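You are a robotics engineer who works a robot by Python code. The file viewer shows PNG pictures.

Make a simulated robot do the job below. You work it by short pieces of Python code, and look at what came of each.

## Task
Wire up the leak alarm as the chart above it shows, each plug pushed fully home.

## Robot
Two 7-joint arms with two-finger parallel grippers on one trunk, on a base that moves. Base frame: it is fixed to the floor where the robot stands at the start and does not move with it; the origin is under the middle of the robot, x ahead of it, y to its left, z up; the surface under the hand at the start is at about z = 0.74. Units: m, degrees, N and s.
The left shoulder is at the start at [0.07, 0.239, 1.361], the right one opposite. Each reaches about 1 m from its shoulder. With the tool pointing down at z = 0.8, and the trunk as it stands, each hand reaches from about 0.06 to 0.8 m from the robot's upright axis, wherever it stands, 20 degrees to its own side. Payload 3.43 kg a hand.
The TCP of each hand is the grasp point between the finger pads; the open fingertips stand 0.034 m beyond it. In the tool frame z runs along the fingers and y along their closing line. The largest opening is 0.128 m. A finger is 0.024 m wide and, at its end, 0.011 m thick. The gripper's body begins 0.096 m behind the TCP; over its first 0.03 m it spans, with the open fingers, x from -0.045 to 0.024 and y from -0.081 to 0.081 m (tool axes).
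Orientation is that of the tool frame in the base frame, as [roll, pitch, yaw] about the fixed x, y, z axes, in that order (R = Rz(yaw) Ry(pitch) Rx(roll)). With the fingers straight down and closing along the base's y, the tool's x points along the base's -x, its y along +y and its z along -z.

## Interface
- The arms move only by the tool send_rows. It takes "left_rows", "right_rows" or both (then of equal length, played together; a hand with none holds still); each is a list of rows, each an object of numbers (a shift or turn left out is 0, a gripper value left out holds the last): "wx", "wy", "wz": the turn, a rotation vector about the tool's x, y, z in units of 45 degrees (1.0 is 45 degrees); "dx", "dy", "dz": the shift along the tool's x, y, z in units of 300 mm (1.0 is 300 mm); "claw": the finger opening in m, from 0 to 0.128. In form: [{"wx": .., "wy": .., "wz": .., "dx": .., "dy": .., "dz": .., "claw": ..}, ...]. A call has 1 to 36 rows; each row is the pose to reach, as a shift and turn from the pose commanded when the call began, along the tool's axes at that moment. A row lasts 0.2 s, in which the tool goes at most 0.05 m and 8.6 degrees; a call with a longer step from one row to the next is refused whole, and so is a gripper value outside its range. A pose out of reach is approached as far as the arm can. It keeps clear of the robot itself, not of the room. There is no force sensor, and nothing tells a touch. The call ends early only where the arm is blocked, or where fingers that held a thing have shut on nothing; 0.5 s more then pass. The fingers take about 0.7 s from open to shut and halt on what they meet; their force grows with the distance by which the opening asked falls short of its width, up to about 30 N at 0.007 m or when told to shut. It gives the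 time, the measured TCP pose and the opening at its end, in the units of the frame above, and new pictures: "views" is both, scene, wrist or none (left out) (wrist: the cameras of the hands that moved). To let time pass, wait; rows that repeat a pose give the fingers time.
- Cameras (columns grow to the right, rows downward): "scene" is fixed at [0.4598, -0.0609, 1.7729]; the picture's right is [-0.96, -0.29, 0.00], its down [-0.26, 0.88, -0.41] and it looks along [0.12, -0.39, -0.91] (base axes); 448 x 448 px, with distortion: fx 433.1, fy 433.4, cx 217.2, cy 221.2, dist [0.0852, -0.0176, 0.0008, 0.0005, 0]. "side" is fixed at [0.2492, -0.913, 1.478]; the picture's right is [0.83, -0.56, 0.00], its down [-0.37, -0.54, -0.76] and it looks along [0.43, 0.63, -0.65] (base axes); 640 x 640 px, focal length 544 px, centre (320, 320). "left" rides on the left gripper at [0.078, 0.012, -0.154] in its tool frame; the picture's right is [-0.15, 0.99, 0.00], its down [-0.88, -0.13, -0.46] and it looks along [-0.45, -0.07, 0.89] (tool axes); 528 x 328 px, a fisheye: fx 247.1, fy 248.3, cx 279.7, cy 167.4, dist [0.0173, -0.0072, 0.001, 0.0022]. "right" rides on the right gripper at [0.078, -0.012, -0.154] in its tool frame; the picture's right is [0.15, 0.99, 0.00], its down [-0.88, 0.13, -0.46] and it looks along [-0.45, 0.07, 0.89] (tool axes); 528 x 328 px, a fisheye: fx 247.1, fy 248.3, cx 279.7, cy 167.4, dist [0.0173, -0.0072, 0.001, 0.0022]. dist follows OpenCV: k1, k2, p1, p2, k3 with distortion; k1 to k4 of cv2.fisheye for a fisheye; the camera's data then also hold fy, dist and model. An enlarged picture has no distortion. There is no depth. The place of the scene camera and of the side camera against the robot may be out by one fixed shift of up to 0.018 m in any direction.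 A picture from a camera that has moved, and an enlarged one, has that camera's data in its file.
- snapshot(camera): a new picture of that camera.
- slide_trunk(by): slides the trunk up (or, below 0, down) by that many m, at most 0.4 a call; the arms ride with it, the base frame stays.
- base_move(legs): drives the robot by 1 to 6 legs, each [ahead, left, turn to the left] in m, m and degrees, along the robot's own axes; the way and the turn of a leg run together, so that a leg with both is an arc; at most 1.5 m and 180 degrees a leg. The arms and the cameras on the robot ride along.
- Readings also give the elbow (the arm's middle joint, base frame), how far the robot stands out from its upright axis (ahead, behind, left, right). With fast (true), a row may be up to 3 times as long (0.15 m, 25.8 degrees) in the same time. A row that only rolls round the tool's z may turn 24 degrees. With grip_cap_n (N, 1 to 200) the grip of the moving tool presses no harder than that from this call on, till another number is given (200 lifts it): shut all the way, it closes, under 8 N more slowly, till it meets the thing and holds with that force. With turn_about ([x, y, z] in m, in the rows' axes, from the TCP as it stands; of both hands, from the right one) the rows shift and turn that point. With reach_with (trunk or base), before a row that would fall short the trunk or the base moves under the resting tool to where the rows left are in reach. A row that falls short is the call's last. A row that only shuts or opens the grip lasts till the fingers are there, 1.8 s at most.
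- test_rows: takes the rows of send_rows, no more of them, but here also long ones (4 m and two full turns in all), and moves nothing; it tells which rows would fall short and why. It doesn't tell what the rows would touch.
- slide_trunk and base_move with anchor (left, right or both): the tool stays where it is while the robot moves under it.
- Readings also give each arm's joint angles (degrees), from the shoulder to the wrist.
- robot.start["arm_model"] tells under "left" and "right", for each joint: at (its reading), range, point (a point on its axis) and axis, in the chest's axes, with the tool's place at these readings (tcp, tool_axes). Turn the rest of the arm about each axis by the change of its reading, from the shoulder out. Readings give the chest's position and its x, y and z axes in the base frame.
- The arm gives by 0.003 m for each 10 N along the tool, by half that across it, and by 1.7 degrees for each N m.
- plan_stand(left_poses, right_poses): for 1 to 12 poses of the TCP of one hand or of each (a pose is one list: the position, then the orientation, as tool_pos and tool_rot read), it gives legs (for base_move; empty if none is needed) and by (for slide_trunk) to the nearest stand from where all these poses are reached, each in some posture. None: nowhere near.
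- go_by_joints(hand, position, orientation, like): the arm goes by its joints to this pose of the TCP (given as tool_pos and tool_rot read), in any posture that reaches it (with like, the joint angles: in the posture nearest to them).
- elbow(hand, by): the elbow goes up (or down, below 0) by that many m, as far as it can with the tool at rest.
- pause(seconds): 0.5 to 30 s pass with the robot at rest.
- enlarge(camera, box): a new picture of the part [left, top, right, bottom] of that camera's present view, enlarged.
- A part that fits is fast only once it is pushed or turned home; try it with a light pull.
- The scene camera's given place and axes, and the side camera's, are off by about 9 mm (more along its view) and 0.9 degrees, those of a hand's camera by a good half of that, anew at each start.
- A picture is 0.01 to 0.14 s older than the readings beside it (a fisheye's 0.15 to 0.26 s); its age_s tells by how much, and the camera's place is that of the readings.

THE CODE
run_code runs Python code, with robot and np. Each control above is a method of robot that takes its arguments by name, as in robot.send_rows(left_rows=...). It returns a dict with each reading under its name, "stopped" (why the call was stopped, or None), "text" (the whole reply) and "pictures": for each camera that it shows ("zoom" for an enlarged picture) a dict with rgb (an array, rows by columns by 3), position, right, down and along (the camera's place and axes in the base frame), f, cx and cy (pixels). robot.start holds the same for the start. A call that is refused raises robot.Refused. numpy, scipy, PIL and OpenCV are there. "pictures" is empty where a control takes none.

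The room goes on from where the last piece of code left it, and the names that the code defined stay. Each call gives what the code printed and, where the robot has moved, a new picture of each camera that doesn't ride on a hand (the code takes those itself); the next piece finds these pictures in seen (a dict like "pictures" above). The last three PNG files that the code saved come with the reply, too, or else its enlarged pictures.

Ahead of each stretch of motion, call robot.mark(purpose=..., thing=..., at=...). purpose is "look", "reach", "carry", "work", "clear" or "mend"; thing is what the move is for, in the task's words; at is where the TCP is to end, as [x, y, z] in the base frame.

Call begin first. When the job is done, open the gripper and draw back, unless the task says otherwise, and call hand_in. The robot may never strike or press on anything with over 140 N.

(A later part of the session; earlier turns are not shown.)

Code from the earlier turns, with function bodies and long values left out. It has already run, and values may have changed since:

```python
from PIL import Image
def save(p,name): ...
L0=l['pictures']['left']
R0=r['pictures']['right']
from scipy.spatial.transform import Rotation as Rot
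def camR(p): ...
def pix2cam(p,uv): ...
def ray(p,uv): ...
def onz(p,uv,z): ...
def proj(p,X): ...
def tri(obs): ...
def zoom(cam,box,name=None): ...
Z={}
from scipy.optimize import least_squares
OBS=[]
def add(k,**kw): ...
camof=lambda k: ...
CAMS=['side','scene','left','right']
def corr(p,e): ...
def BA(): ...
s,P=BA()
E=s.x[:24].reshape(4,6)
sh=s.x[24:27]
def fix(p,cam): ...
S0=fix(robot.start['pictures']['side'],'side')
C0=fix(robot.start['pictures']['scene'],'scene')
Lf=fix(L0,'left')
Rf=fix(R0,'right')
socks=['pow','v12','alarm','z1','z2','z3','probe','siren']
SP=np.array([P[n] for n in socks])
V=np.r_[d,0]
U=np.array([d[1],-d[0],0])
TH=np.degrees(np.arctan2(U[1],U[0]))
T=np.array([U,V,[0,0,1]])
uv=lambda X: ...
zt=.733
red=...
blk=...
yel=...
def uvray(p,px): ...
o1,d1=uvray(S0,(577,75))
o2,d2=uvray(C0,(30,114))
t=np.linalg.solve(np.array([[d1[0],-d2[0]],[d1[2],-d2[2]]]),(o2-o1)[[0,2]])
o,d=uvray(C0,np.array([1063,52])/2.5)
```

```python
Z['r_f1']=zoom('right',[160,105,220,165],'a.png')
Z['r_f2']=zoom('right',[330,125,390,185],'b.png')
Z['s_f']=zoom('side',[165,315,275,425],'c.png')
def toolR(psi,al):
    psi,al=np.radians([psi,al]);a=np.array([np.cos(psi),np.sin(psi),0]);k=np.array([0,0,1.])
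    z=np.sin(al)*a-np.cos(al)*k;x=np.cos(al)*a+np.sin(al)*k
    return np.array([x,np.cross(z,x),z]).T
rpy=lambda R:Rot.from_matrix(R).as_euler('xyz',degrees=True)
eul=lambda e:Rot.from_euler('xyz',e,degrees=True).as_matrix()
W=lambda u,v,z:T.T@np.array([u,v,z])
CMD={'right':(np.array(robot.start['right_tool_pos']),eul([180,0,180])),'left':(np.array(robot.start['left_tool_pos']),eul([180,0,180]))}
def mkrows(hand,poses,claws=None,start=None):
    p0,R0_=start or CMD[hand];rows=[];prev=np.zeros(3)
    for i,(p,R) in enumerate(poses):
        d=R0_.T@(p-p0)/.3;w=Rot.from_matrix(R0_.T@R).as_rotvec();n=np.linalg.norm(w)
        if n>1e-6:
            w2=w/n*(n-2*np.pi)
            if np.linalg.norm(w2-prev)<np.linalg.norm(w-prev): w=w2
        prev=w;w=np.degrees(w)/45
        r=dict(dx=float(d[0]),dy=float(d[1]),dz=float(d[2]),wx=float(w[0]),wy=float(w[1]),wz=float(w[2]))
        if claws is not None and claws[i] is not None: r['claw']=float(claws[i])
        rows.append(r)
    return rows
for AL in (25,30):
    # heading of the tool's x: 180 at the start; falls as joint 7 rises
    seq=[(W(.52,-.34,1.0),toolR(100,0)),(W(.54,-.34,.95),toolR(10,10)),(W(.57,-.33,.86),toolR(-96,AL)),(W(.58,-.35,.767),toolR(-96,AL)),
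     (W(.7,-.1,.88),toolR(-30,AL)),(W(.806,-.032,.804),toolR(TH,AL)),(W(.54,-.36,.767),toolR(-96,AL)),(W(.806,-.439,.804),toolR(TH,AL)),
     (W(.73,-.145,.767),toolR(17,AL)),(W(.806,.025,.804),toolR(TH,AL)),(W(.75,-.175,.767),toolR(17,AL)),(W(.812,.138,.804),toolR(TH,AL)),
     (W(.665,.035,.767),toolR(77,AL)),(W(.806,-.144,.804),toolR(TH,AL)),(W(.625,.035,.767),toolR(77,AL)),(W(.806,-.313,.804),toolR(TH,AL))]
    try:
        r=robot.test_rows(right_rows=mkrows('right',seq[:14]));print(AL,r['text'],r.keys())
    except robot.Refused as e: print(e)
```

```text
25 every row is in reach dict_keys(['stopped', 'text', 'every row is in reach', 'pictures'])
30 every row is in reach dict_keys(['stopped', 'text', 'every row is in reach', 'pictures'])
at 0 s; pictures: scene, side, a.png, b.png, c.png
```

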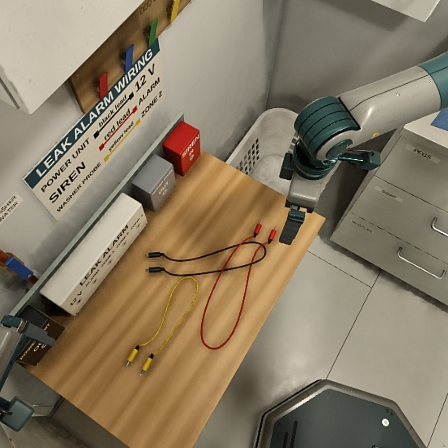

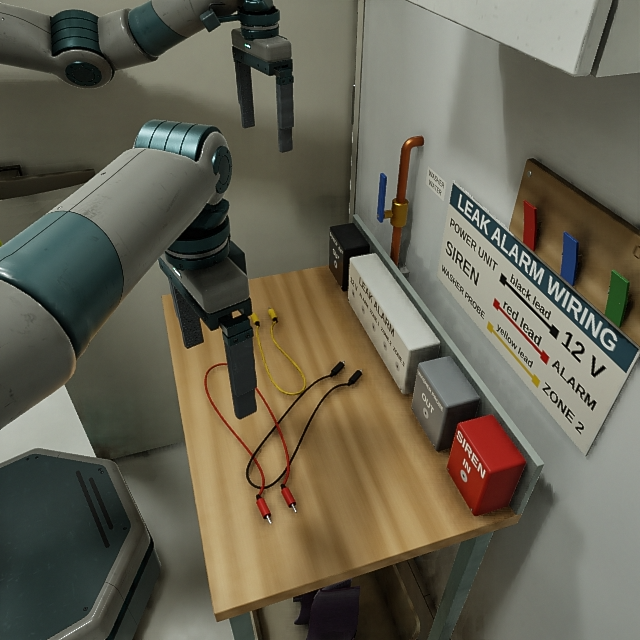

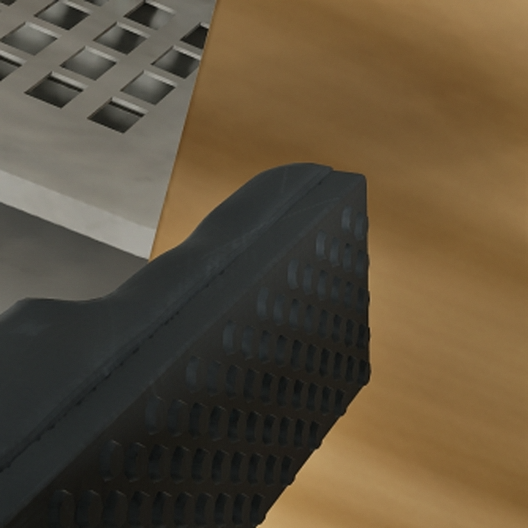

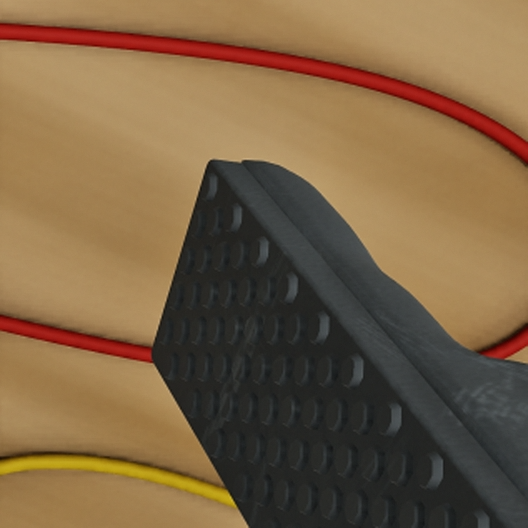

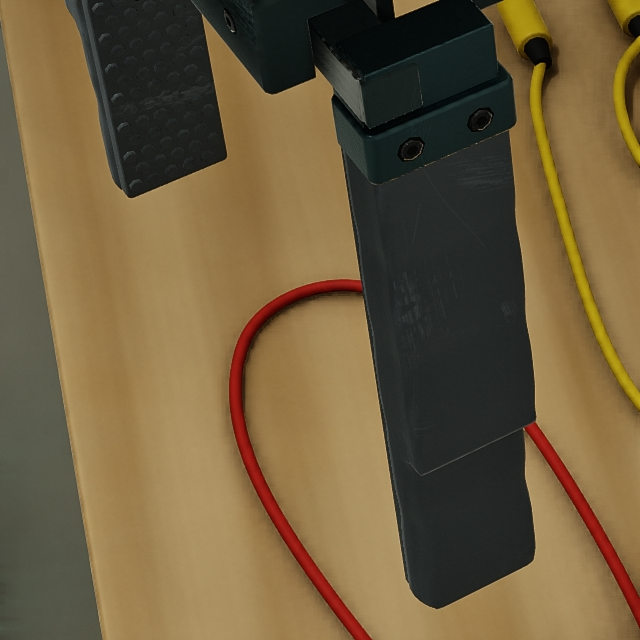

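```python
pR=np.array(robot.start['right_tool_pos']);RR=eul(robot.start['right_tool_rot'])
print(robot.start['right_tool_rot'],R0['position'].tolist(),R0['right'].tolist())
cam_t=RR.T@(R0['position']-pR);cam_R=RR.T@camR(R0);print(cam_t,cam_R.T)
for k,y,obs in(('r_f1',-.064,[(366,174),(370,379)]),('r_f2',.064,[(210,160),(152,354)])):
    X=np.array([[.012,y,.034],[-.012,y,.034]])@RR.T+pR
    print(proj(Z[k],X),obs,Z[k]['f'])
    o,d=ray(Z[k],obs);o=RR.T@(o-pR);d=d@RR
    print(o+d*((.034-o[2])/d[:,2])[:,None])
o,d=ray(fix(Z['s_f'],'side'),[(130,198),(228,159)]);o=RR.T@(o-pR);d=d@RR;print(o+d*((.034-o[2])/d[:,2])[:,None])
# plug sizes
p=fix(Z['r_cross'],'right')
X=onz(p,[(32,202),(68,210),(143,229),(171,237),(72,194),(64,227)],.739);print(np.linalg.norm(np.diff(X,axis=0),axis=1))
# arm model
AM=robot.start['arm_model']
def fk(hand,q):
    m=AM[hand];Rr=np.eye(3);t=np.zeros(3);pts=[];axs=[]
    for i in range(7):
        pt=Rr@np.array(m['point'][i])+t;ax=Rr@np.array(m['axis'][i]);ax/=np.linalg.norm(ax);pts.append(pt);axs.append(ax)
        Q=Rot.from_rotvec(ax*np.radians(q[i]-m['at'][i])).as_matrix()
        Rr=Q@Rr;t=Q@(t-pt)+pt
    c=np.array([0.003,0,1.358])
    return Rr@np.array(m['tcp'])+t+c,Rr@np.array(m['tool_axes']).T,np.array(pts)+c,np.array(axs)
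def simarm(hand,q,poses,every=4):
    q=np.array(q,float)
    for i,(p,R) in enumerate(poses):
        for it in range(12):
            pp,RR_,pts,axs=fk(hand,q)
            J=np.r_[np.cross(axs,pp-pts).T,axs.T];e=np.r_[p-pp,Rot.from_matrix(R@RR_.T).as_rotvec()]
            q+=np.degrees(np.linalg.pinv(J)@e)*(.4 if it<8 else 1)
        if i%every==0 or i==len(poses)-1: print(i,q.round(0),'elbow',uv(pts[3])[0].round(3),'wrist',uv(pts[5])[0].round(3))
    return q
ss=lambda t:t*t*(3-2*t)
AL=25
def adir(psi): return np.array([np.cos(np.radians(psi)),np.sin(np.radians(psi)),0])
psiR2=np.degrees(np.arctan2(*(P['R2t']-P['R2b'])[[1,0]]));print(psiR2)
g=P['R2t']-adir(psiR2)*(.014+.004+.02525);g[2]=.731+.0359
hov=g+[0,0,.075]-adir(psiR2)*.02
N=34
def trap(t,a=.12):
    return (t*t/(2*a) if t<a else (1-a)-(1-t)**2/(2*a) if t>1-a else t-a/2)/(1-a)
posesR=[]
for i in range(1,37):
    t=trap(i/36,.09);posesR.append((pR+(hov-pR)*t,toolR(180+(psiR2-180)*t,AL*t)))
print(np.degrees(max(Rot.from_matrix(a[1].T@b[1]).magnitude() for a,b in zip(posesR,posesR[1:]))))
q=simarm('right',robot.start['right_joint angles'],posesR)
print(robot.test_rows(right_rows=mkrows('right',posesR))['text'])
```

```text
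[-180.0, -0.1, -180.0] [0.317, -0.4778, 1.1891] [-0.1482, 0.9889, 0.0018]
[ 0.0788 -0.0122 -0.1559] [[ 0.1482  0.9889 -0.0015]
 [-0.8808  0.1313 -0.455 ]
 [-0.4498  0.0689  0.8905]]
[[404.2075 205.6665]
 [402.736  409.007 ]] [(366, 174), (370, 379)] 1821.2
[[ 0.0149 -0.068   0.034 ]
 [-0.0088 -0.0676  0.034 ]]
[[215.435  202.5618]
 [152.938  399.6164]] [(210, 160), (152, 354)] 1921.2
[[ 0.0166  0.062   0.034 ]
 [-0.0065  0.0623  0.034 ]]
[[ 0.0117  0.0567  0.034 ]
 [-0.0113  0.0562  0.034 ]]
[0.0134 0.0283 0.0107 0.0392 0.013 ]
-96.04939474287505
8.460839253477966
0 [  10.   78.  -18.  127. -103.   91. -139.] elbow [ 0.294 -0.596  1.271] wrist [ 0.511 -0.336  1.268]
4 [  10.   74.  -18.  123. -104.   94. -115.] elbow [ 0.298 -0.586  1.243] wrist [ 0.527 -0.338  1.249]
8 [   7.   71.  -15.  118. -104.   92.  -86.] elbow [ 0.292 -0.581  1.221] wrist [ 0.541 -0.352  1.225]
12 [   0.   69.   -9.  116. -105.   87.  -57.] elbow [ 0.275 -0.582  1.204] wrist [ 0.54  -0.371  1.2  ]
16 [  -8.   65.   -2.  116. -111.   82.  -26.] elbow [ 0.249 -0.579  1.176] wrist [ 0.522 -0.38   1.174]
20 [ -12.   57.    3.  119. -125.   82.    6.] elbow [ 0.22  -0.558  1.126] wrist [ 0.499 -0.368  1.148]
24 [ -10.   46.    3.  120. -143.   89.   36.] elbow [ 0.202 -0.511  1.063] wrist [ 0.485 -0.334  1.121]
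28 [  -4.   34.    2.  118. -162.  100.   61.] elbow [ 0.207 -0.44   1.006] wrist [ 0.496 -0.288  1.094]
32 [   3.   24.    1.  109. -180.  110.   82.] elbow [ 0.234 -0.362  0.971] wrist [ 0.538 -0.246  1.066]
35 [   6.   21.    2.  105. -185.  113.   90.] elbow [ 0.248 -0.336  0.966] wrist [ 0.558 -0.237  1.056]
every row is in reach
at 0 s; pictures: scene, side
```

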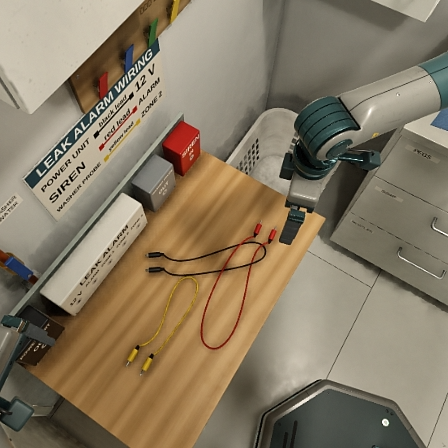

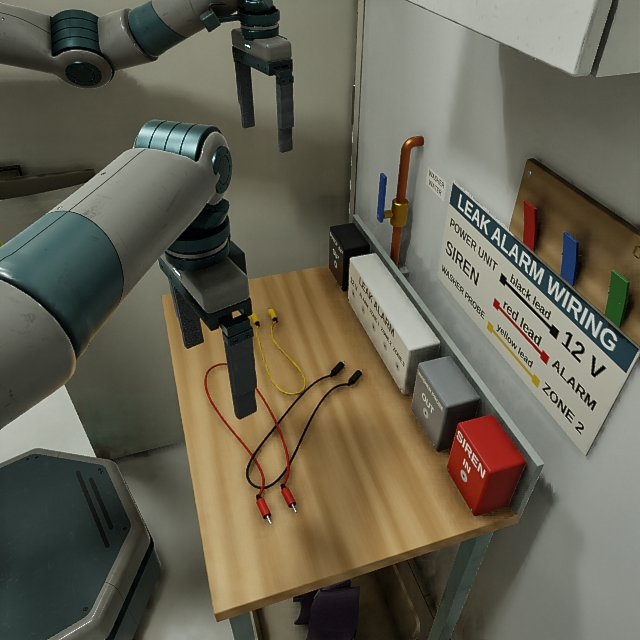

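```python
pL,RL=CMD['left']
RL1=Rot.from_rotvec(-V*np.radians(17)).as_matrix()@Rot.from_euler('z',-4,degrees=True).as_matrix()@RL
pL1=W(.705,.125,1.44)+RL1[:,2]*.236
print(uv(pL1))
def interp(A,B,t):
    return (A[0]+(B[0]-A[0])*t, A[1]@Rot.from_rotvec(Rot.from_matrix(A[1].T@B[1]).as_rotvec()*t).as_matrix())
posesL=[interp((pL,RL),(pL1,RL1),ss(min(1,i/12))) for i in range(1,37)]
simarm('left',robot.start['left_joint angles'],posesL[:13],3)
print(robot.test_rows(right_rows=mkrows('right',posesR),left_rows=mkrows('left',posesL))['text'])
print(hov,uv(hov))
```

```text
[[0.774  0.125  1.2143]]
0 [  69.   -7.  -40.   56.   38. -114.   41.] elbow [0.405 0.293 1.23 ] wrist [0.701 0.177 1.347]
3 [  71.   -9.  -40.   55.   38. -112.   41.] elbow [0.411 0.284 1.247] wrist [0.701 0.164 1.371]
6 [  75.  -11.  -41.   53.   36. -108.   40.] elbow [0.418 0.27  1.275] wrist [0.703 0.144 1.407]
9 [  78.  -13.  -41.   50.   35. -104.   39.] elbow [0.423 0.258 1.298] wrist [0.704 0.129 1.434]
12 [  79.  -13.  -41.   49.   35. -103.   38.] elbow [0.423 0.254 1.304] wrist [0.705 0.125 1.44 ]
every row is in reach
[ 0.4589 -0.4833  0.8419] [[ 0.5761 -0.3351  0.8419]]
at 0 s; pictures: scene, side
```

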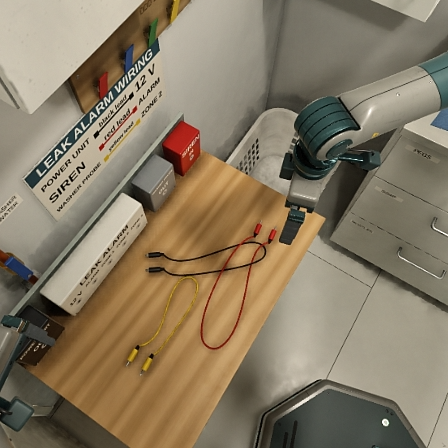

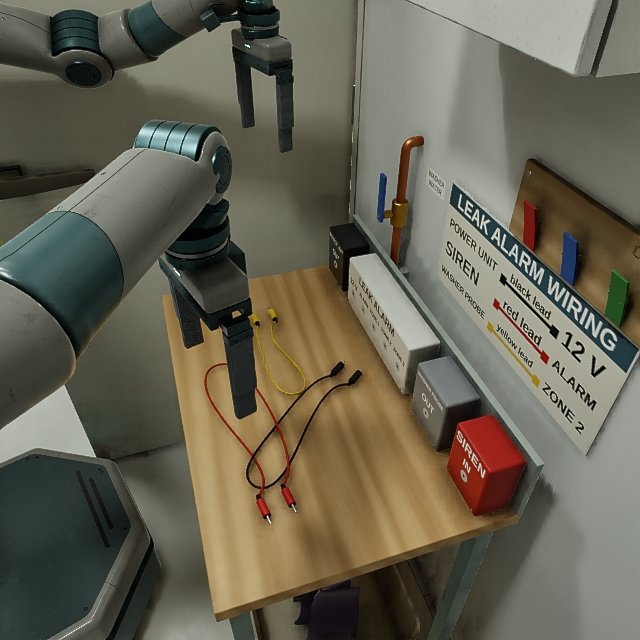

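```python
LOG=[]
def show(r,hand='right'):
    p,R=CMD[hand];pm=np.array(r[hand+'_tool_pos']);Rm=eul(r[hand+'_tool_rot'])
    print('t',r['time'],'stopped',r['stopped'],'| uvz',uv(pm)[0],'err mm',(uv(pm-p)[0]*1000).round(1),'rot err',np.degrees(T@Rot.from_matrix(Rm@R.T).as_rotvec()).round(2),'w',r[hand+'_gripper_width'])
    print('   q',r[hand+'_joint angles'],'elbow',uv(r[hand+'_elbow'])[0].round(3),'chest',r['chest position'],r['robot x, y, heading'])
def send(poses,claws=None,**kw):
    global LAST
    r=robot.send_rows(right_rows=mkrows('right',poses,claws),**kw);CMD['right']=poses[-1];LAST=r;LOG.append((poses[-1],r));show(r);return r
robot.mark(purpose='reach',thing='first plug of the red lead',at=[float(v) for v in g])
cl=[float(.128+(.028-.128)*min(1,max(0,(i-14)/14))) for i in range(36)]
r=robot.send_rows(right_rows=mkrows('right',posesR,cl),left_rows=mkrows('left',posesL),views='wrist')
CMD['right']=posesR[-1];CMD['left']=posesL[-1];LAST=r;LOG.append((posesR[-1],r))
print(r['text']);show(r);show(r,'left')
def big(p,name): Image.fromarray(p['rgb']).resize((1056,656),Image.LANCZOS).save(name)
big(r['pictures']['right'],'a.png');big(r['pictures']['left'],'b.png')
def zoomat(cam,X,size,name=None,base=None):
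    base=base or robot.snapshot(camera=cam)['pictures'][cam]
    c=proj(fix(base,cam),X)[0];h,w=base['rgb'].shape[:2]
    c=np.clip(c,size/2,[w-size/2,h-size/2]).round()
    return zoom(cam,[c[0]-size/2,c[1]-size/2,c[0]+size/2,c[1]+size/2],name)
Z['r1']=zoomat('right',(P['R2t']+P['R1b'])/2,90,'c.png')
```

```text
time: 8.5
left_tool_pos: [0.7764, -0.0985, 1.217]
left_tool_rot: [-176.3, 16.4, 176.6]
left_gripper_width: 0.1277
left_joint angles: [80.9, -8.9, -49.6, 53.4, 45.2, -101.4, 43.7]
left_elbow: [0.4855, 0.1485, 1.3178]
right_tool_pos: [0.4576, -0.4831, 0.8458]
right_tool_rot: [-180.0, -24.9, -96.0]
right_gripper_width: 0.0274
right_joint angles: [13.2, 47.3, -30.1, 106.8, -153.2, 107.0, 125.2]
right_elbow: [0.1647, -0.5436, 1.0736]
left joints allow a turn about the tool's z of: [220.0, -140.0]
right joints allow a turn about the tool's z of: [60.0, -330.0]
trunk travel left (down, up): [-0.841, 0.099]
robot x, y, heading: [0.0014, 0.0015, -0.1]
stands out: [0.802, 0.299, 0.305, 0.634]
chest position: [0.0058, -0.0025, 1.3595]
chest axes: [[1.0, 0.0, -0.0039], [0.0, 1.0, 0.0019], [0.0039, -0.0019, 1.0]]
t 8.5 stopped None | uvz [ 0.5748 -0.3353  0.8458] err mm [-1.3 -0.2  3.9] rot err [0.1  0.02 0.05] w 0.0274
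   q [13.2, 47.3, -30.1, 106.8, -153.2, 107.0, 125.2] elbow [ 0.311 -0.476  1.074] chest [0.0058, -0.0025, 1.3595] [0.0014, 0.0015, -0.1]
t 8.5 stopped None | uvz [0.7729 0.1233 1.217 ] err mm [-1.1 -1.7  2.7] rot err [-0.02  0.2   0.06] w 0.1277
   q [80.9, -8.9, -49.6, 53.4, 45.2, -101.4, 43.7] elbow [0.424 0.279 1.318] chest [0.0058, -0.0025, 1.3595] [0.0014, 0.0015, -0.1]
at 8 s; pictures: scene, side, a.png, b.png, c.png
```

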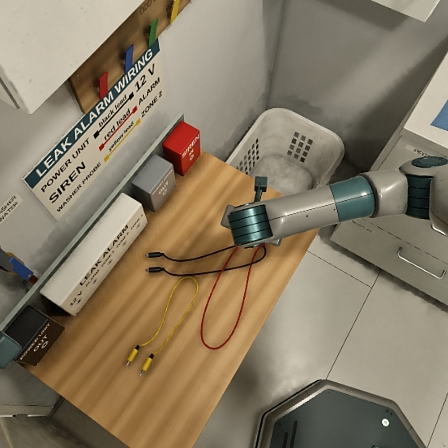

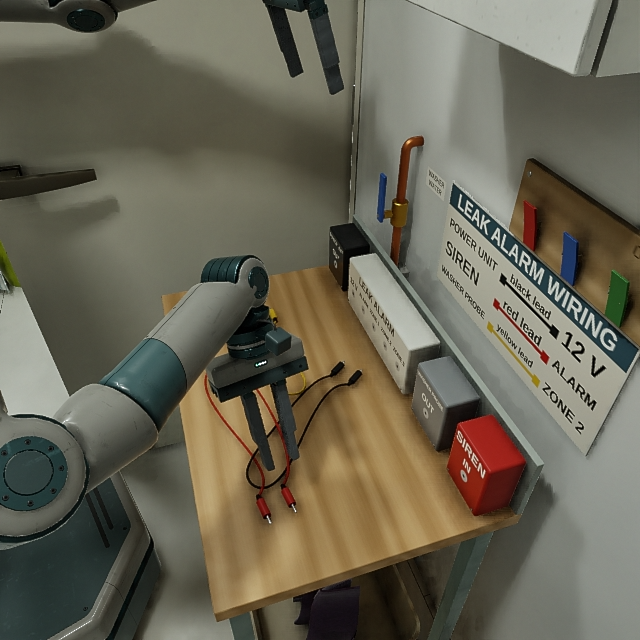

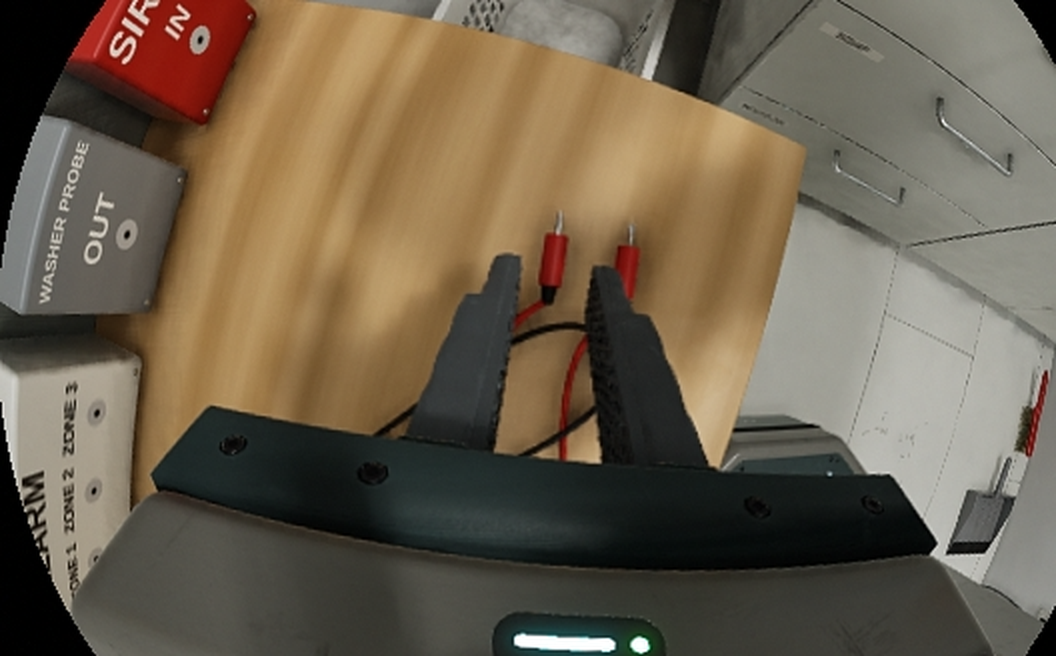

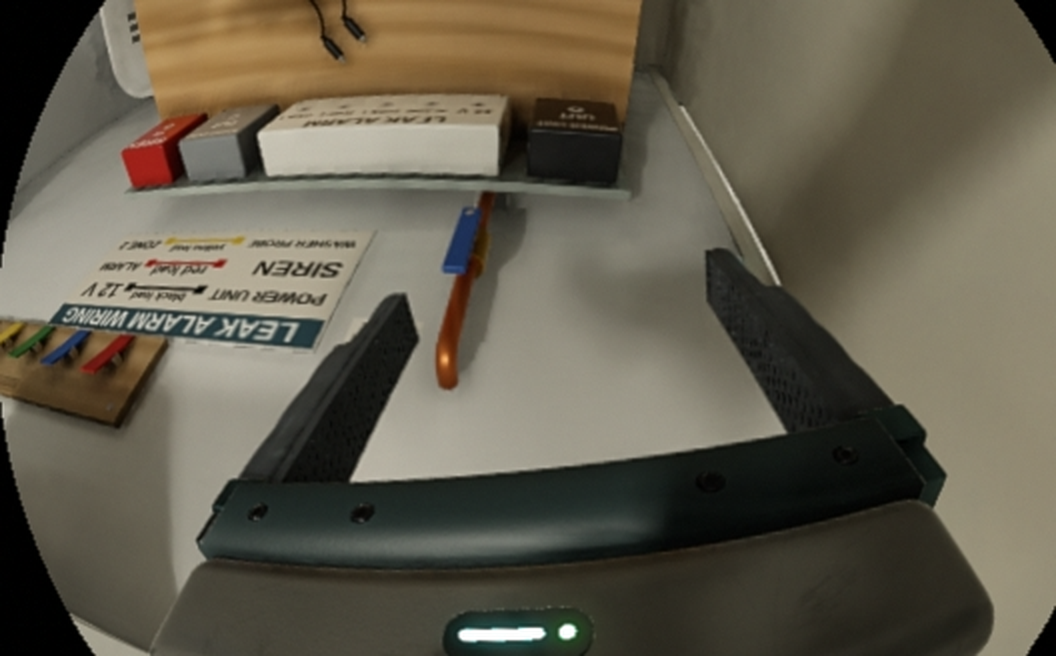

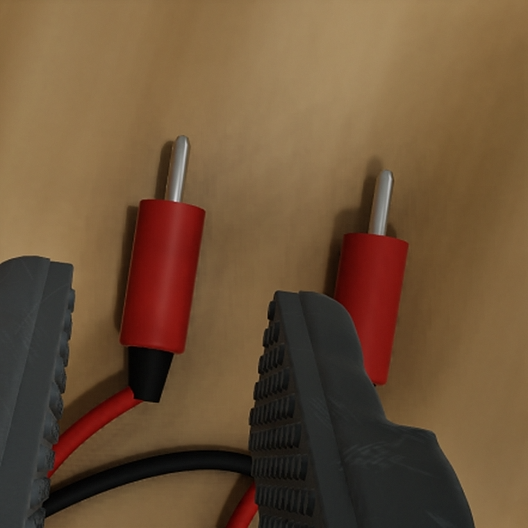

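```python
def tp(r,hand='right'): return np.array(r[hand+'_tool_pos']),eul(r[hand+'_tool_rot'])
p_,R_=tp(LAST);print(R_.T@(Z['r1']['position']-p_),cam_t,np.degrees(Rot.from_matrix(cam_R.T@R_.T@camR(Z['r1'])).as_rotvec()))
print(LAST['pictures']['right']['position'],Z['r1']['position'])
Z['r1a']=zoom('right',[50,0,140,160],'a.png')
Z['r1b']=zoom('right',[30,140,90,260],'b.png')
Z['s1f']=zoom('side',[225,425,331,531],'c.png')
```

```text
[ 0.076  -0.0103 -0.1542] [ 0.0788 -0.0122 -0.1559] [-0.0684 -0.1818 -0.1   ]
[ 0.4674 -0.4882  1.0177] [ 0.4674 -0.4882  1.0177]
at 8 s; pictures: a.png, b.png, c.png
```

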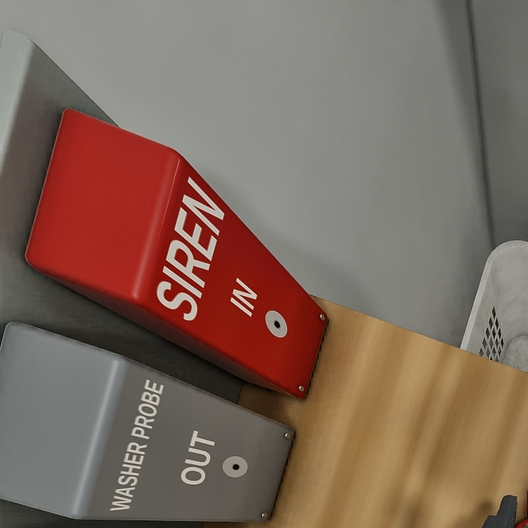

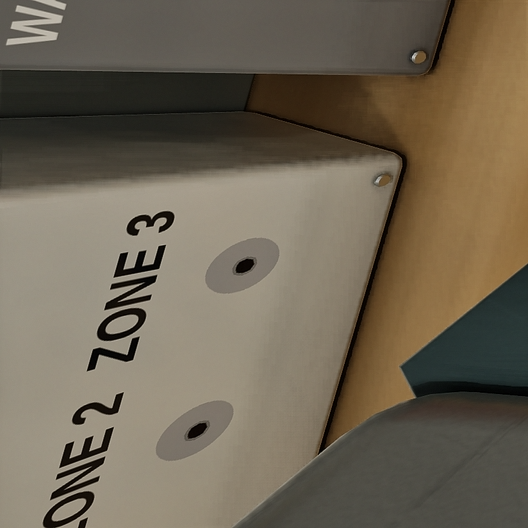

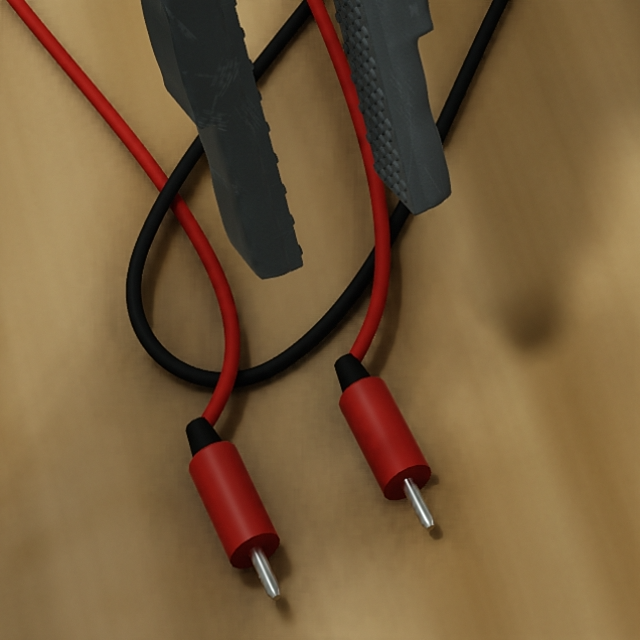

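```python
from scipy.sparse import lil_matrix
NOMt=np.array([.078,-.012,-.154]);_u,_s,_v=np.linalg.svd((cam_R+R_.T@camR(Z['r1']))/2);NOMR=_u@_v
STOPS={}   # name -> dict(read, cam, cmd, w)
def regstop(n,r,campic,cmd,free=True,w=None):
    STOPS[n]=dict(read=tp(r),cam=(np.array(campic['position']),camR(campic)),cmd=cmd,w=w or r['right_gripper_width'],free=free)
regstop(0,robot.start,R0,(pR,eul([180,0,180])),w=.128)
regstop(1,LAST,Z['r1'],CMD['right'])
PICSTOP={k:0 for k in Z};PICSTOP.update(r1=1,r1a=1,r1b=1,s1f=1)
add('r_f1',padFm=(366,173),padRm=(371,380));add('r_f2',padFp=(210,159),padRp=(152,355))
add('s_f',padFp=(130,199),padRp=(229,159))
add('r1',padFm=(74,264),padFp=(275,290),R2t=(182,135),R1t=(386,170),R2b=(146,401),R2f=(173,204),R1f=(376,238))
add('r1a',siren=(277,324),siR=(323,317),siL=(301,388),prR=(287,435),prL=(265,516),probe=(236,467))
add('r1b',prL=(419,57),almR=(382,179),z3=(244.5,265.5),z2=(197,430))
add('s1f',padFp=(303,267),padFm=(415,215),R2t=(430,527),R1t=(277,598),R2f=(407,482),R1f=(255,551))
add('r_cross',R2f=(68,210),R1f=(91,101))
OBS=[o for o in OBS if not (o[0]=='c_2' and o[1]=='siR')]
PAD={'padFm':(.012,-1),'padRm':(-.012,-1),'padFp':(.012,1),'padRp':(-.012,1)}
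rv=lambda w:Rot.from_rotvec(w).as_matrix()
lg=lambda R:Rot.from_matrix(R).as_rotvec()
def ortho(R): u,s_,v=np.linalg.svd(R);return u@v
FIX0={'side':robot.start['pictures']['side'],'scene':robot.start['pictures']['scene'],'left':L0}
FIX0={k:(np.array(p['position']),ortho(camR(p))) for k,p in FIX0.items()}
SOL={}
def BA2(verbose=True):
    names=sorted({n for k,n,_ in OBS if n not in PAD})
    blocks={('cam',c):6 for c in FIX0};blocks['sh']=3;blocks['mount']=6;blocks['off']=6;blocks['padw']=2
    for n in STOPS: blocks[('stop',n)]=7
    for n in names: blocks[('pt',n)]=3
    idx={};i=0
    for b,m in blocks.items(): idx[b]=slice(i,i+m);i+=m
    x0=np.zeros(i)
    for b in blocks:
        if b in SOL: x0[idx[b]]=SOL[b]
        elif b[0]=='pt':
            n=b[1]
            if n.startswith('T_'): x0[idx[b]]=[.02,0,.04]
            elif n in P: x0[idx[b]]=P[n]
            else:
                k,_,px=[o for o in OBS if o[1]==n][0];x0[idx[b]]=onz(Z[k],px,.74)[0]
    def poses(x):
        C={}
        for c,(p,R) in FIX0.items():
            e=x[idx[('cam',c)]];C[c]=(p+R@e[:3]+(x[idx['sh']] if c!='left' else 0),R@rv(e[3:]))
        m=x[idx['mount']];mt,mR=NOMt+m[:3],NOMR@rv(m[3:]);TL={}
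        for n,st in STOPS.items():
            e=x[idx[('stop',n)]];p,R=st['cmd'][0]+e[:3],rv(e[3:6])@st['cmd'][1];TL[n]=(p,R,st['w']+e[6]);C[('right',n)]=(p+R@mt,R@mR)
        return C,TL,(mt,mR)
    pri={}
    for n,st in STOPS.items():
        pc,Rc=st['cmd'];Rk=ortho(st['cam'][1])@NOMR.T;pk=st['cam'][0]-Rk@NOMt
        pri[n]=(np.r_[st['read'][0]-pc,lg(st['read'][1]@Rc.T)],np.r_[pk-pc,lg(Rk@Rc.T)])
    sg=lambda a,b:np.r_[[a]*3,[np.radians(b)]*3]
    def res(x):
        C,TL,_=poses(x);r=[];pw=x[idx['padw']]
        for k,n,px in OBS:
            c=camof(k);st=PICSTOP[k];p,R=C[('right',st)] if c=='right' else C[c]
            if n in PAD:
                tp_,tR,w=TL[st];X=tp_+tR@np.array([PAD[n][0]+np.sign(PAD[n][0])*pw[0],PAD[n][1]*(w/2+pw[1]),.034]);sd=2
            elif n.startswith('T_'): X=TL[st][0]+TL[st][1]@x[idx[('pt',n)]];sd=1.2
            else: X=x[idx[('pt',n)]];sd=1.0 if n in socks else 1.5
            cc=(X-p)@R;z=Z[k];r+=[(cc[0]/cc[2]*z['f']+z['cx']-px[0])/sd,(cc[1]/cc[2]*z['f']+z['cy']-px[1])/sd]
        r=[np.array(r)]
        for c in FIX0: r.append(x[idx[('cam',c)]]/(sg(.006,.55) if c!='left' else sg(.0035,.33)))
        r+=[x[idx['sh']]/.008,x[idx['mount']]/sg(.003,.3),x[idx['off']]/sg(.003,.2),pw/.0005]
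        for n,st in STOPS.items():
            e=x[idx[('stop',n)]]
            r+=[(e[:6]-pri[n][0])/sg(.0012,.1),(e[:6]-pri[n][1])/sg(.0012,.12),(e[:6]-x[idx['off']])/(sg(.0006,.12) if st['free'] else sg(.005,2)),e[6:]/.0004]
        return np.concatenate(r)
    s=least_squares(res,x0,x_scale=1e-3,method='lm',max_nfev=8*len(x0))
    for b in blocks: SOL[b]=s.x[idx[b]].copy()
    global CP,TLP,MOUNT,COV,IDX
    CP,TLP,MOUNT=poses(s.x);COV=np.linalg.inv(s.jac.T@s.jac);IDX=idx
    for n in names: P[n]=SOL[('pt',n)]
    e=s.fun[:2*len(OBS)].reshape(-1,2)
    if verbose:
        print('rms',np.sqrt((e**2).mean()).round(2),[(OBS[i][0],OBS[i][1],e[i].round(1)) for i in np.argsort(-np.abs(e).max(1))[:3]])
        print('mount',(SOL['mount'][:3]*1e3).round(1),np.degrees(SOL['mount'][3:]).round(2),'off uvz',(uv(SOL['off'][:3])[0]*1e3).round(1),np.degrees(T@SOL['off'][3:]).round(2),'pad',SOL['padw']*1e3)
        for n in list(STOPS)[-5:]: e=SOL[('stop',n)];print(' stop',n,(uv(e[:3])[0]*1e3).round(1),np.degrees(T@e[3:6]).round(2),round(TLP[n][2],4))
import time;t0=time.time();BA2();print(time.time()-t0)
for n in socks+['R2t','R2f','R2b','R1t','R1f','R1b','Blt','Y1t','almR','prL','siL']: print(n,uv(P[n])[0],(np.sqrt(np.diag(COV)[IDX[('pt',n)]])*1e3).round(1))
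```

```text
rms 0.36 [('r_f2', 'padRp', array([-0.4,  1.2])), ('c_2', 'alarm', array([-1.2,  0.7])), ('c_2', 'siL', array([ 1.1, -0.2]))]
mount [-4.1  2.7 -0.5] [ 0.13 -0.    0.78] off uvz [-1.1  0.3  2. ] [0.04 0.05 0.03] pad [-0.2782  0.5718]
 stop 0 [-0.7  0.   1.5] [0.01 0.1  0.  ] 0.1279
 stop 1 [-1.7  0.6  2.5] [0.09 0.   0.07] 0.0277
0.3809518814086914
pow [0.8303 0.1365 0.7859] [1.8 1.6 2.3]
v12 [0.8297 0.0245 0.7865] [1.6 1.2 1.9]
alarm [ 0.8295 -0.0314  0.7862] [1.5 1.1 1.7]
z1 [ 0.8295 -0.0872  0.7859] [1.4 1.  1.5]
z2 [ 0.8296 -0.1428  0.7856] [1.3 0.9 1.4]
z3 [ 0.8295 -0.1986  0.7856] [1.2 0.9 1.3]
probe [ 0.8297 -0.3111  0.785 ] [1.2 0.9 1.3]
siren [ 0.8291 -0.4362  0.7854] [1.1 1.  1.2]
R2t [ 0.584  -0.3944  0.747 ] [0.7 0.7 1.1]
R2f [ 0.5818 -0.3812  0.747 ] [0.7 0.7 1.1]
R2b [ 0.5755 -0.3432  0.747 ] [0.7 0.7 1.9]
R1t [ 0.544  -0.4005  0.7464] [0.7 0.7 1.1]
R1f [ 0.5419 -0.3872  0.7465] [0.7 0.7 1.1]
R1b [ 0.5357 -0.3496  0.746 ] [0.9 0.9 2.8]
Blt [ 0.7579 -0.122   0.7472] [1.3 1.  1.6]
Y1t [0.6239 0.0782 0.7435] [1.3 1.7 5.8]
almR [ 0.8291 -0.2226  0.751 ] [1.3 0.9 1.4]
prL [ 0.8294 -0.2703  0.7505] [1.3 0.9 1.4]
siL [ 0.8292 -0.3995  0.7498] [1.3 1.  1.6]
at 8 s; pictures: none, as the robot has not moved
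```

```python
ZT=.7402
def grasp_pose(face,psi,clear=.0008,back=.0035):
    R=toolR(psi,AL);g=np.array(face)-adir(psi)*(back+.034*np.sin(np.radians(AL))+.012*np.cos(np.radians(AL)))
    g[2]=ZT+clear+.034*np.cos(np.radians(AL))+.012*np.sin(np.radians(AL));return g,R
def line(B,n,A=None,ease=ss):
    A=A or CMD['right'];return [interp(A,B,ease(i/n)) for i in range(1,n+1)]
def curstop(): return max(STOPS)
def est(cam,p,st=None):
    q=dict(p);pos,R=CP[('right',curstop() if st is None else st)] if cam=='right' else CP[cam]
    q['position']=pos;q['right'],q['down'],q['along']=R.T;return q
BASE={'side':robot.start['pictures']['side'],'scene':robot.start['pictures']['scene'],'right':R0}
def predcam():
    p,R=CMD['right'];p=p+SOL['off'][:3];R=rv(SOL['off'][3:])@R
    q=dict(R0);q['position']=p+R@MOUNT[0];q['right'],q['down'],q['along']=(R@MOUNT[1]).T;return q
def zat(key,cam,X,size,name=None):
    b=predcam() if cam=='right' else est(cam,BASE[cam])
    c=proj(b,X)[0];h,w=b['rgb'].shape[:2];c=np.clip(c,size/2,[w-size/2,h-size/2]).round()
    Z[key]=zoom(cam,[c[0]-size/2,c[1]-size/2,c[0]+size/2,c[1]+size/2],name);PICSTOP[key]=curstop();return Z[key]
def newstop(free=True):
    n=curstop()+1;pic=robot.snapshot(camera='right')['pictures']['right'];regstop(n,LAST,pic,CMD['right'],free);print('stop',n);return pic
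psiR2=np.degrees(np.arctan2(*(P['R2t']-P['R2b'])[[1,0]]));print(psiR2)
g,Rg=grasp_pose(P['R2f'],psiR2)
off=(SOL['off'][:3]+SOL[('stop',1)][:3])/2
send(line((g-off,Rg),6))
newstop()
zat('r2','right',P['R2f']-adir(psiR2)*.012,88,'a.png');zat('s2','side',P['R2f'],106,'b.png');zat('r2a','right',P['probe'],90,'c.png');
```

```text
-96.84027823239293
t 10.1 stopped None | uvz [ 0.5765 -0.3535  0.7784] err mm [-1.9 -0.2  3.7] rot err [0.08 0.11 0.5 ] w 0.0274
   q [16.9, 50.3, -43.4, 97.1, -150.3, 93.7, 130.9] elbow [ 0.326 -0.484  1.089] chest [0.006, -0.0027, 1.3601] [0.0014, 0.0015, -0.1]
stop 2
at 10 s; pictures: scene, side, a.png, b.png, c.png
```

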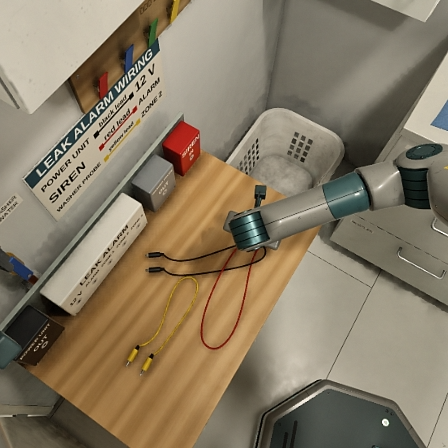

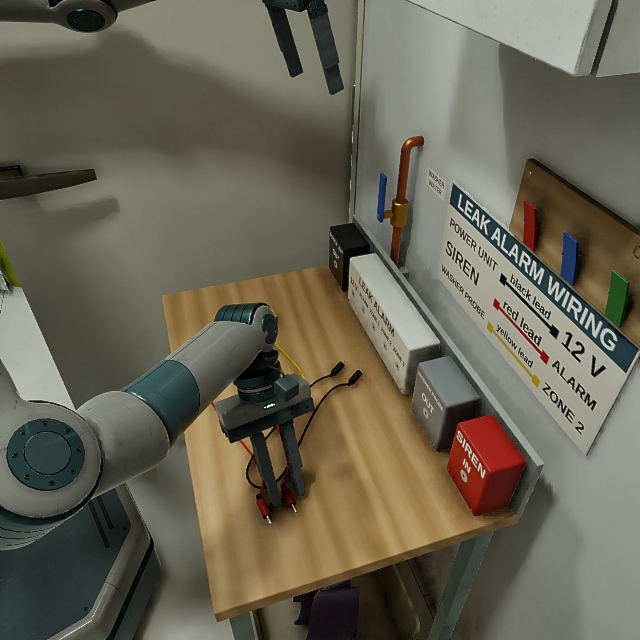

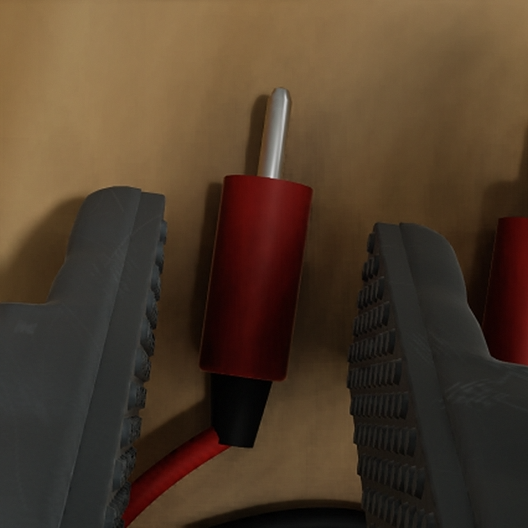

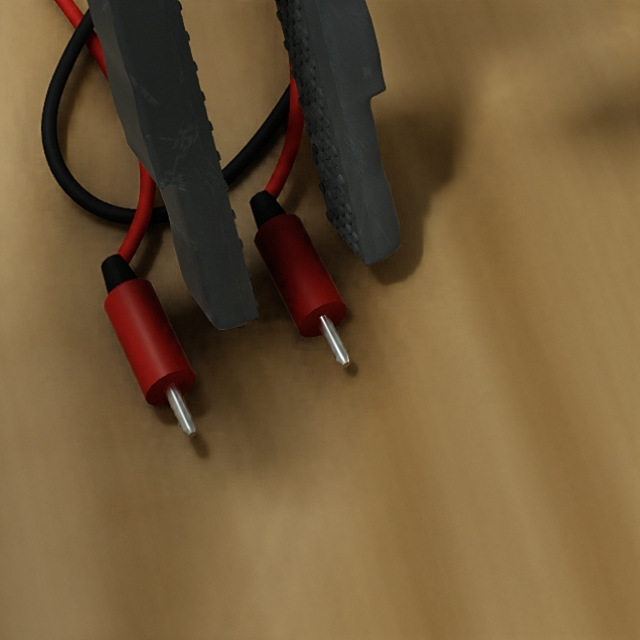

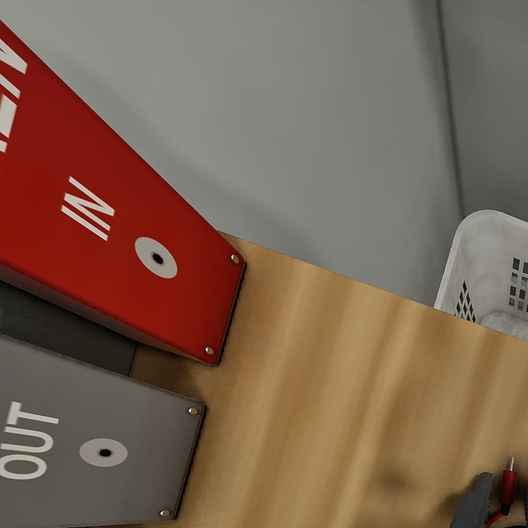

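```python
add('r2',padFm=(165,195),padFp=(375,222),R2t=(281,88),R2f=(268.5,180),R2b=(236,445))
add('s2',padFp=(258,318),padFm=(367,266),R2t=(347,364),R1t=(192,434),R2f=(323,319),R1f=(171,388))
add('r2a',siren=(157.5,258.5),siR=(234,258),siL=(209,351),prR=(193,411),prL=(164,513),probe=(105.5,452.5))
BA2()
def intool(X,st=None): p,R,w=TLP[curstop() if st is None else st];return R.T@(X-p)
p,R,w=TLP[2]
print('low corner',uv(p+R@[-.012,0,.034]),'plug',uv(P['R2t']),uv(P['R2f']),uv(P['R2b']))
print(intool(P['R2t']),intool(P['R2f']),intool(P['R2b']))
for n in socks: print(n,uv(P[n])[0])
pz=est('right',Z['r2']);X=onz(pz,[(224,177),(313,187),(259,168),(282,171),(268.5,180),(243,375)],P['R2f'][2]);print(np.linalg.norm(X[1::2]-X[::2],axis=1))
```

```text
rms 0.4 [('c_2', 'siL', array([ 1.3, -0.4])), ('s2', 'padFp', array([ 0.2, -1.2])), ('c_2', 'alarm', array([-1.2,  0.7]))]
mount [-3.9  3.  -1.9] [ 0.22 -0.07  0.78] off uvz [-1.7  0.4  2.6] [0.05 0.07 0.13] pad [-0.2158  0.8886]
 stop 0 [-0.9  0.1  1.9] [0.01 0.11 0.03] 0.1281
 stop 1 [-1.9  0.3  1.9] [0.09 0.09 0.08] 0.0274
 stop 2 [-2.3  0.7  4.1] [0.06 0.03 0.32] 0.0276
low corner [[ 0.5768 -0.356   0.7429]] plug [[ 0.5838 -0.3949  0.7462]] [[ 0.5816 -0.3817  0.7464]] [[ 0.5753 -0.3439  0.7454]]
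[ 0.0253 -0.0003  0.0476] [ 0.0133 -0.0004  0.0418] [-0.022  -0.0006  0.0266]
pow [0.8311 0.1384 0.7858]
v12 [0.8305 0.0259 0.7862]
alarm [ 0.8303 -0.0303  0.7859]
z1 [ 0.8304 -0.0863  0.7855]
z2 [ 0.8304 -0.1421  0.7851]
z3 [ 0.8303 -0.1981  0.7851]
probe [ 0.8307 -0.3112  0.7839]
siren [ 0.83   -0.4369  0.7844]
[0.0128 0.0033 0.0281]
at 10 s; pictures: none, as the robot has not moved
```

```python
B=(CMD['right'][0]+np.array([0,0,-.0022]),CMD['right'][1])
send([B,B],[None,0.0])
newstop()
zat('r3','right',P['R2f']-adir(psiR2)*.012,88,'a.png');zat('s3','side',P['R2f'],106,'b.png');zat('r3a','right',P['probe'],90,'c.png');
```

```text
t 10.7 stopped None | uvz [ 0.5753 -0.3533  0.7783] err mm [-3.1 -0.   5.8] rot err [ 0.07  0.2  -0.14] w 0.0115
   q [16.8, 50.1, -43.3, 96.7, -150.3, 93.7, 131.2] elbow [ 0.327 -0.483  1.089] chest [0.0058, -0.0025, 1.3601] [0.0014, 0.0015, -0.1]
stop 3
at 11 s; pictures: scene, side, a.png, b.png, c.png
```

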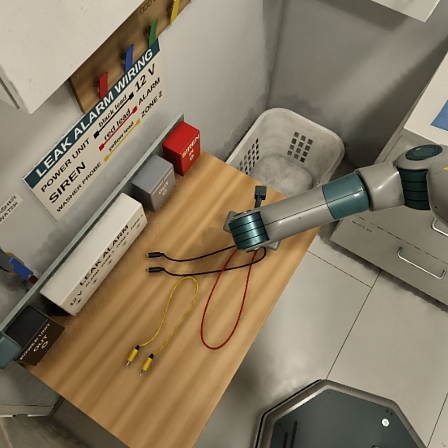

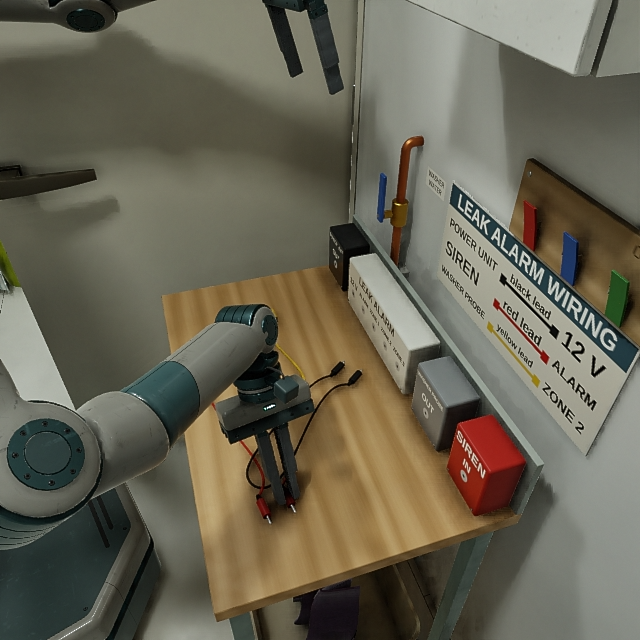

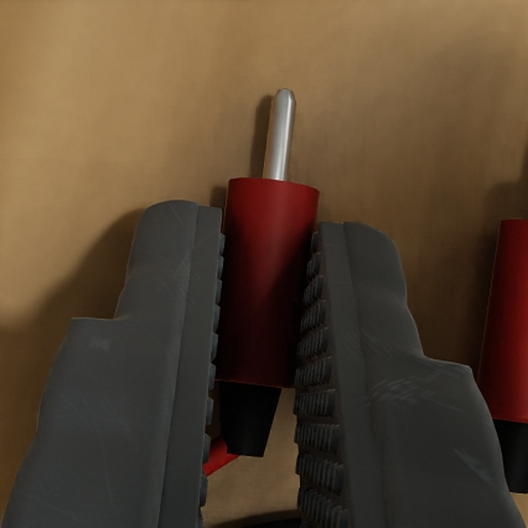

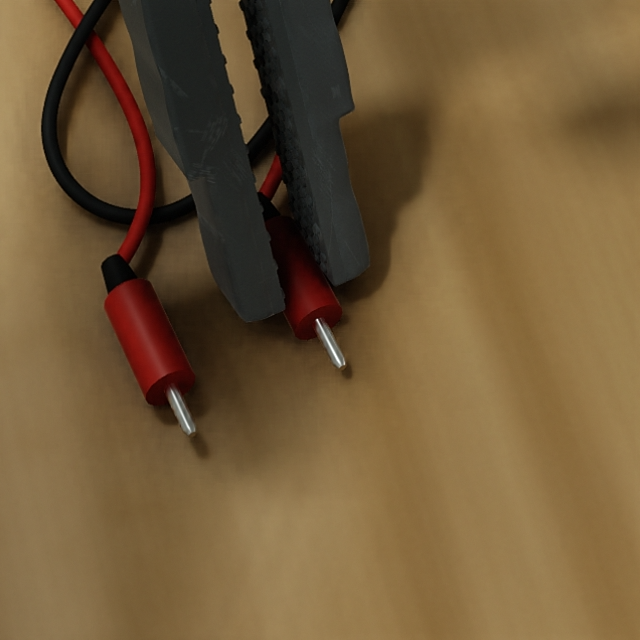

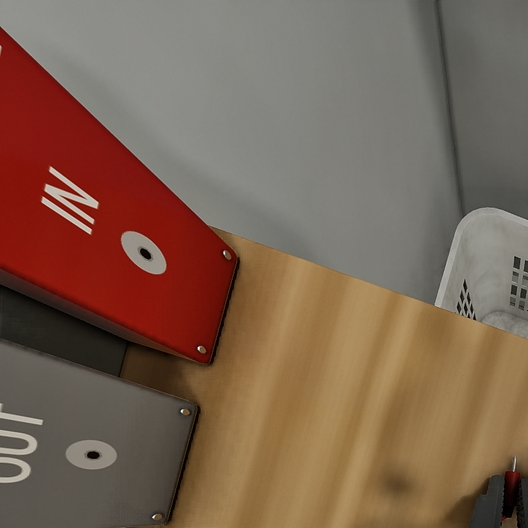

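```python
add('r3',padFm=(222,208),padFp=(319,222),T_1t=(285.5,89),T_1f=(274.5,183),T_1b=(246,455))
add('s3',padFp=(286,311),padFm=(334,285),T_1t=(342,366),R1t=(192,434),T_1f=(318,321),R1f=(171,388))
add('r3a',siren=(145.5,254),siR=(227,255),siL=(201,349),prR=(185,412),prL=(157,517),probe=(93,454.5))
BA2()
def plugax(k):
    t,f,b=[P['T_%d%s'%(k,c)] for c in 'tfb'];R=toolR(0,AL)
    print('plug in level frame mm',(R@t*1e3).round(1),(R@f*1e3).round(1),(R@b*1e3).round(1))
plugax(1)
p,R,w=TLP[3];print('low corner',uv(p+R@[-.012,0,.034]),uv(p+R@P['T_1t']),uv(p+R@P['T_1f']))
from scipy.interpolate import CubicSpline
def bez(pts,t):
    pts=[np.array(p) for p in pts]
    while len(pts)>1: pts=[a+(b-a)*t for a,b in zip(pts,pts[1:])]
    return pts[0]
def curve(ctrl,B,n,r0=.08,r1=.9,A=None):
    A=A or CMD['right'];out=[]
    for i in range(1,n+1):
        t=trap(i/n,.2);tr=trap(min(1,max(0,(i/n-r0)/(r1-r0))),.25)
        out.append((bez([A[0]]+list(ctrl)+[B[0]],t),interp(A,B,tr)[1]))
    seq=[A]+out
    print('max step',max(np.linalg.norm(a[0]-b[0]) for a,b in zip(seq,seq[1:])).round(3),np.degrees(max(Rot.from_matrix(a[1].T@b[1]).magnitude() for a,b in zip(seq,seq[1:]))).round(1),'top',max(a[0][2] for a in seq).round(3))
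    return out
SP=np.array([P[n] for n in socks]); d=np.linalg.svd(SP[:,:2]-SP[:,:2].mean(0))[2][0]; d*=np.sign(d[1]);print(np.degrees(np.arctan2(-d[0],d[1])))
RI=toolR(TH,AL)
pre=P['alarm']-U*.008-RI@P['T_1t']-SOL['off'][:3]
A=CMD['right'][0]
poses=curve([A+[0,0,.13],pre-U*.12+[0,0,.10]-V*.03,pre-U*.05],(pre,RI),20)
print(uv([p for p,R in poses]).round(3))
print(robot.test_rows(right_rows=mkrows('right',poses))['text'])
```

```text
rms 0.39 [('c_2', 'siL', array([ 1.5, -0.6])), ('s2', 'padFp', array([ 0.2, -1.3])), ('r_f2', 'padRp', array([-0.5,  1.2]))]
mount [-3.9  3.1 -1.9] [ 0.22 -0.1   0.77] off uvz [-2.   0.3  3.1] [0.05 0.09 0.07] pad [-0.2259  0.9221]
 stop 0 [-1.1  0.   2.2] [0.01 0.1  0.02] 0.128
 stop 1 [-2.   0.1  2.3] [0.08 0.09 0.06] 0.0274
 stop 2 [-2.3  0.5  4.6] [0.06 0.02 0.3 ] 0.0275
 stop 3 [-2.8  0.6  3.5] [ 0.05  0.17 -0.06] 0.0116
plug in level frame mm [ 43.2  -0.1 -29.5] [ 29.8  -0.1 -29. ] [  -5644.3   -5486.  -114671.2]
low corner [[ 0.5762 -0.3561  0.74  ]] [[ 0.5826 -0.3952  0.7464]] [[ 0.5803 -0.3821  0.7469]]
-16.369895927531275
max step 0.037 6.5 top 0.873
[[ 0.578 -0.353  0.776]
 [ 0.579 -0.352  0.788]
 [ 0.581 -0.345  0.805]
 [ 0.585 -0.33   0.826]
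 [ 0.594 -0.305  0.845]
 [ 0.604 -0.275  0.859]
 [ 0.616 -0.242  0.868]
 [ 0.63  -0.208  0.872]
 [ 0.645 -0.174  0.873]
 [ 0.66  -0.143  0.87 ]
 [ 0.676 -0.114  0.865]
 [ 0.693 -0.09   0.857]
 [ 0.709 -0.069  0.848]
 [ 0.725 -0.053  0.838]
 [ 0.74  -0.042  0.829]
 [ 0.754 -0.035  0.821]
 [ 0.767 -0.032  0.816]
 [ 0.775 -0.031  0.813]
 [ 0.78  -0.031  0.813]
 [ 0.781 -0.031  0.813]]
every row is in reach
at 11 s; pictures: scene, side
```

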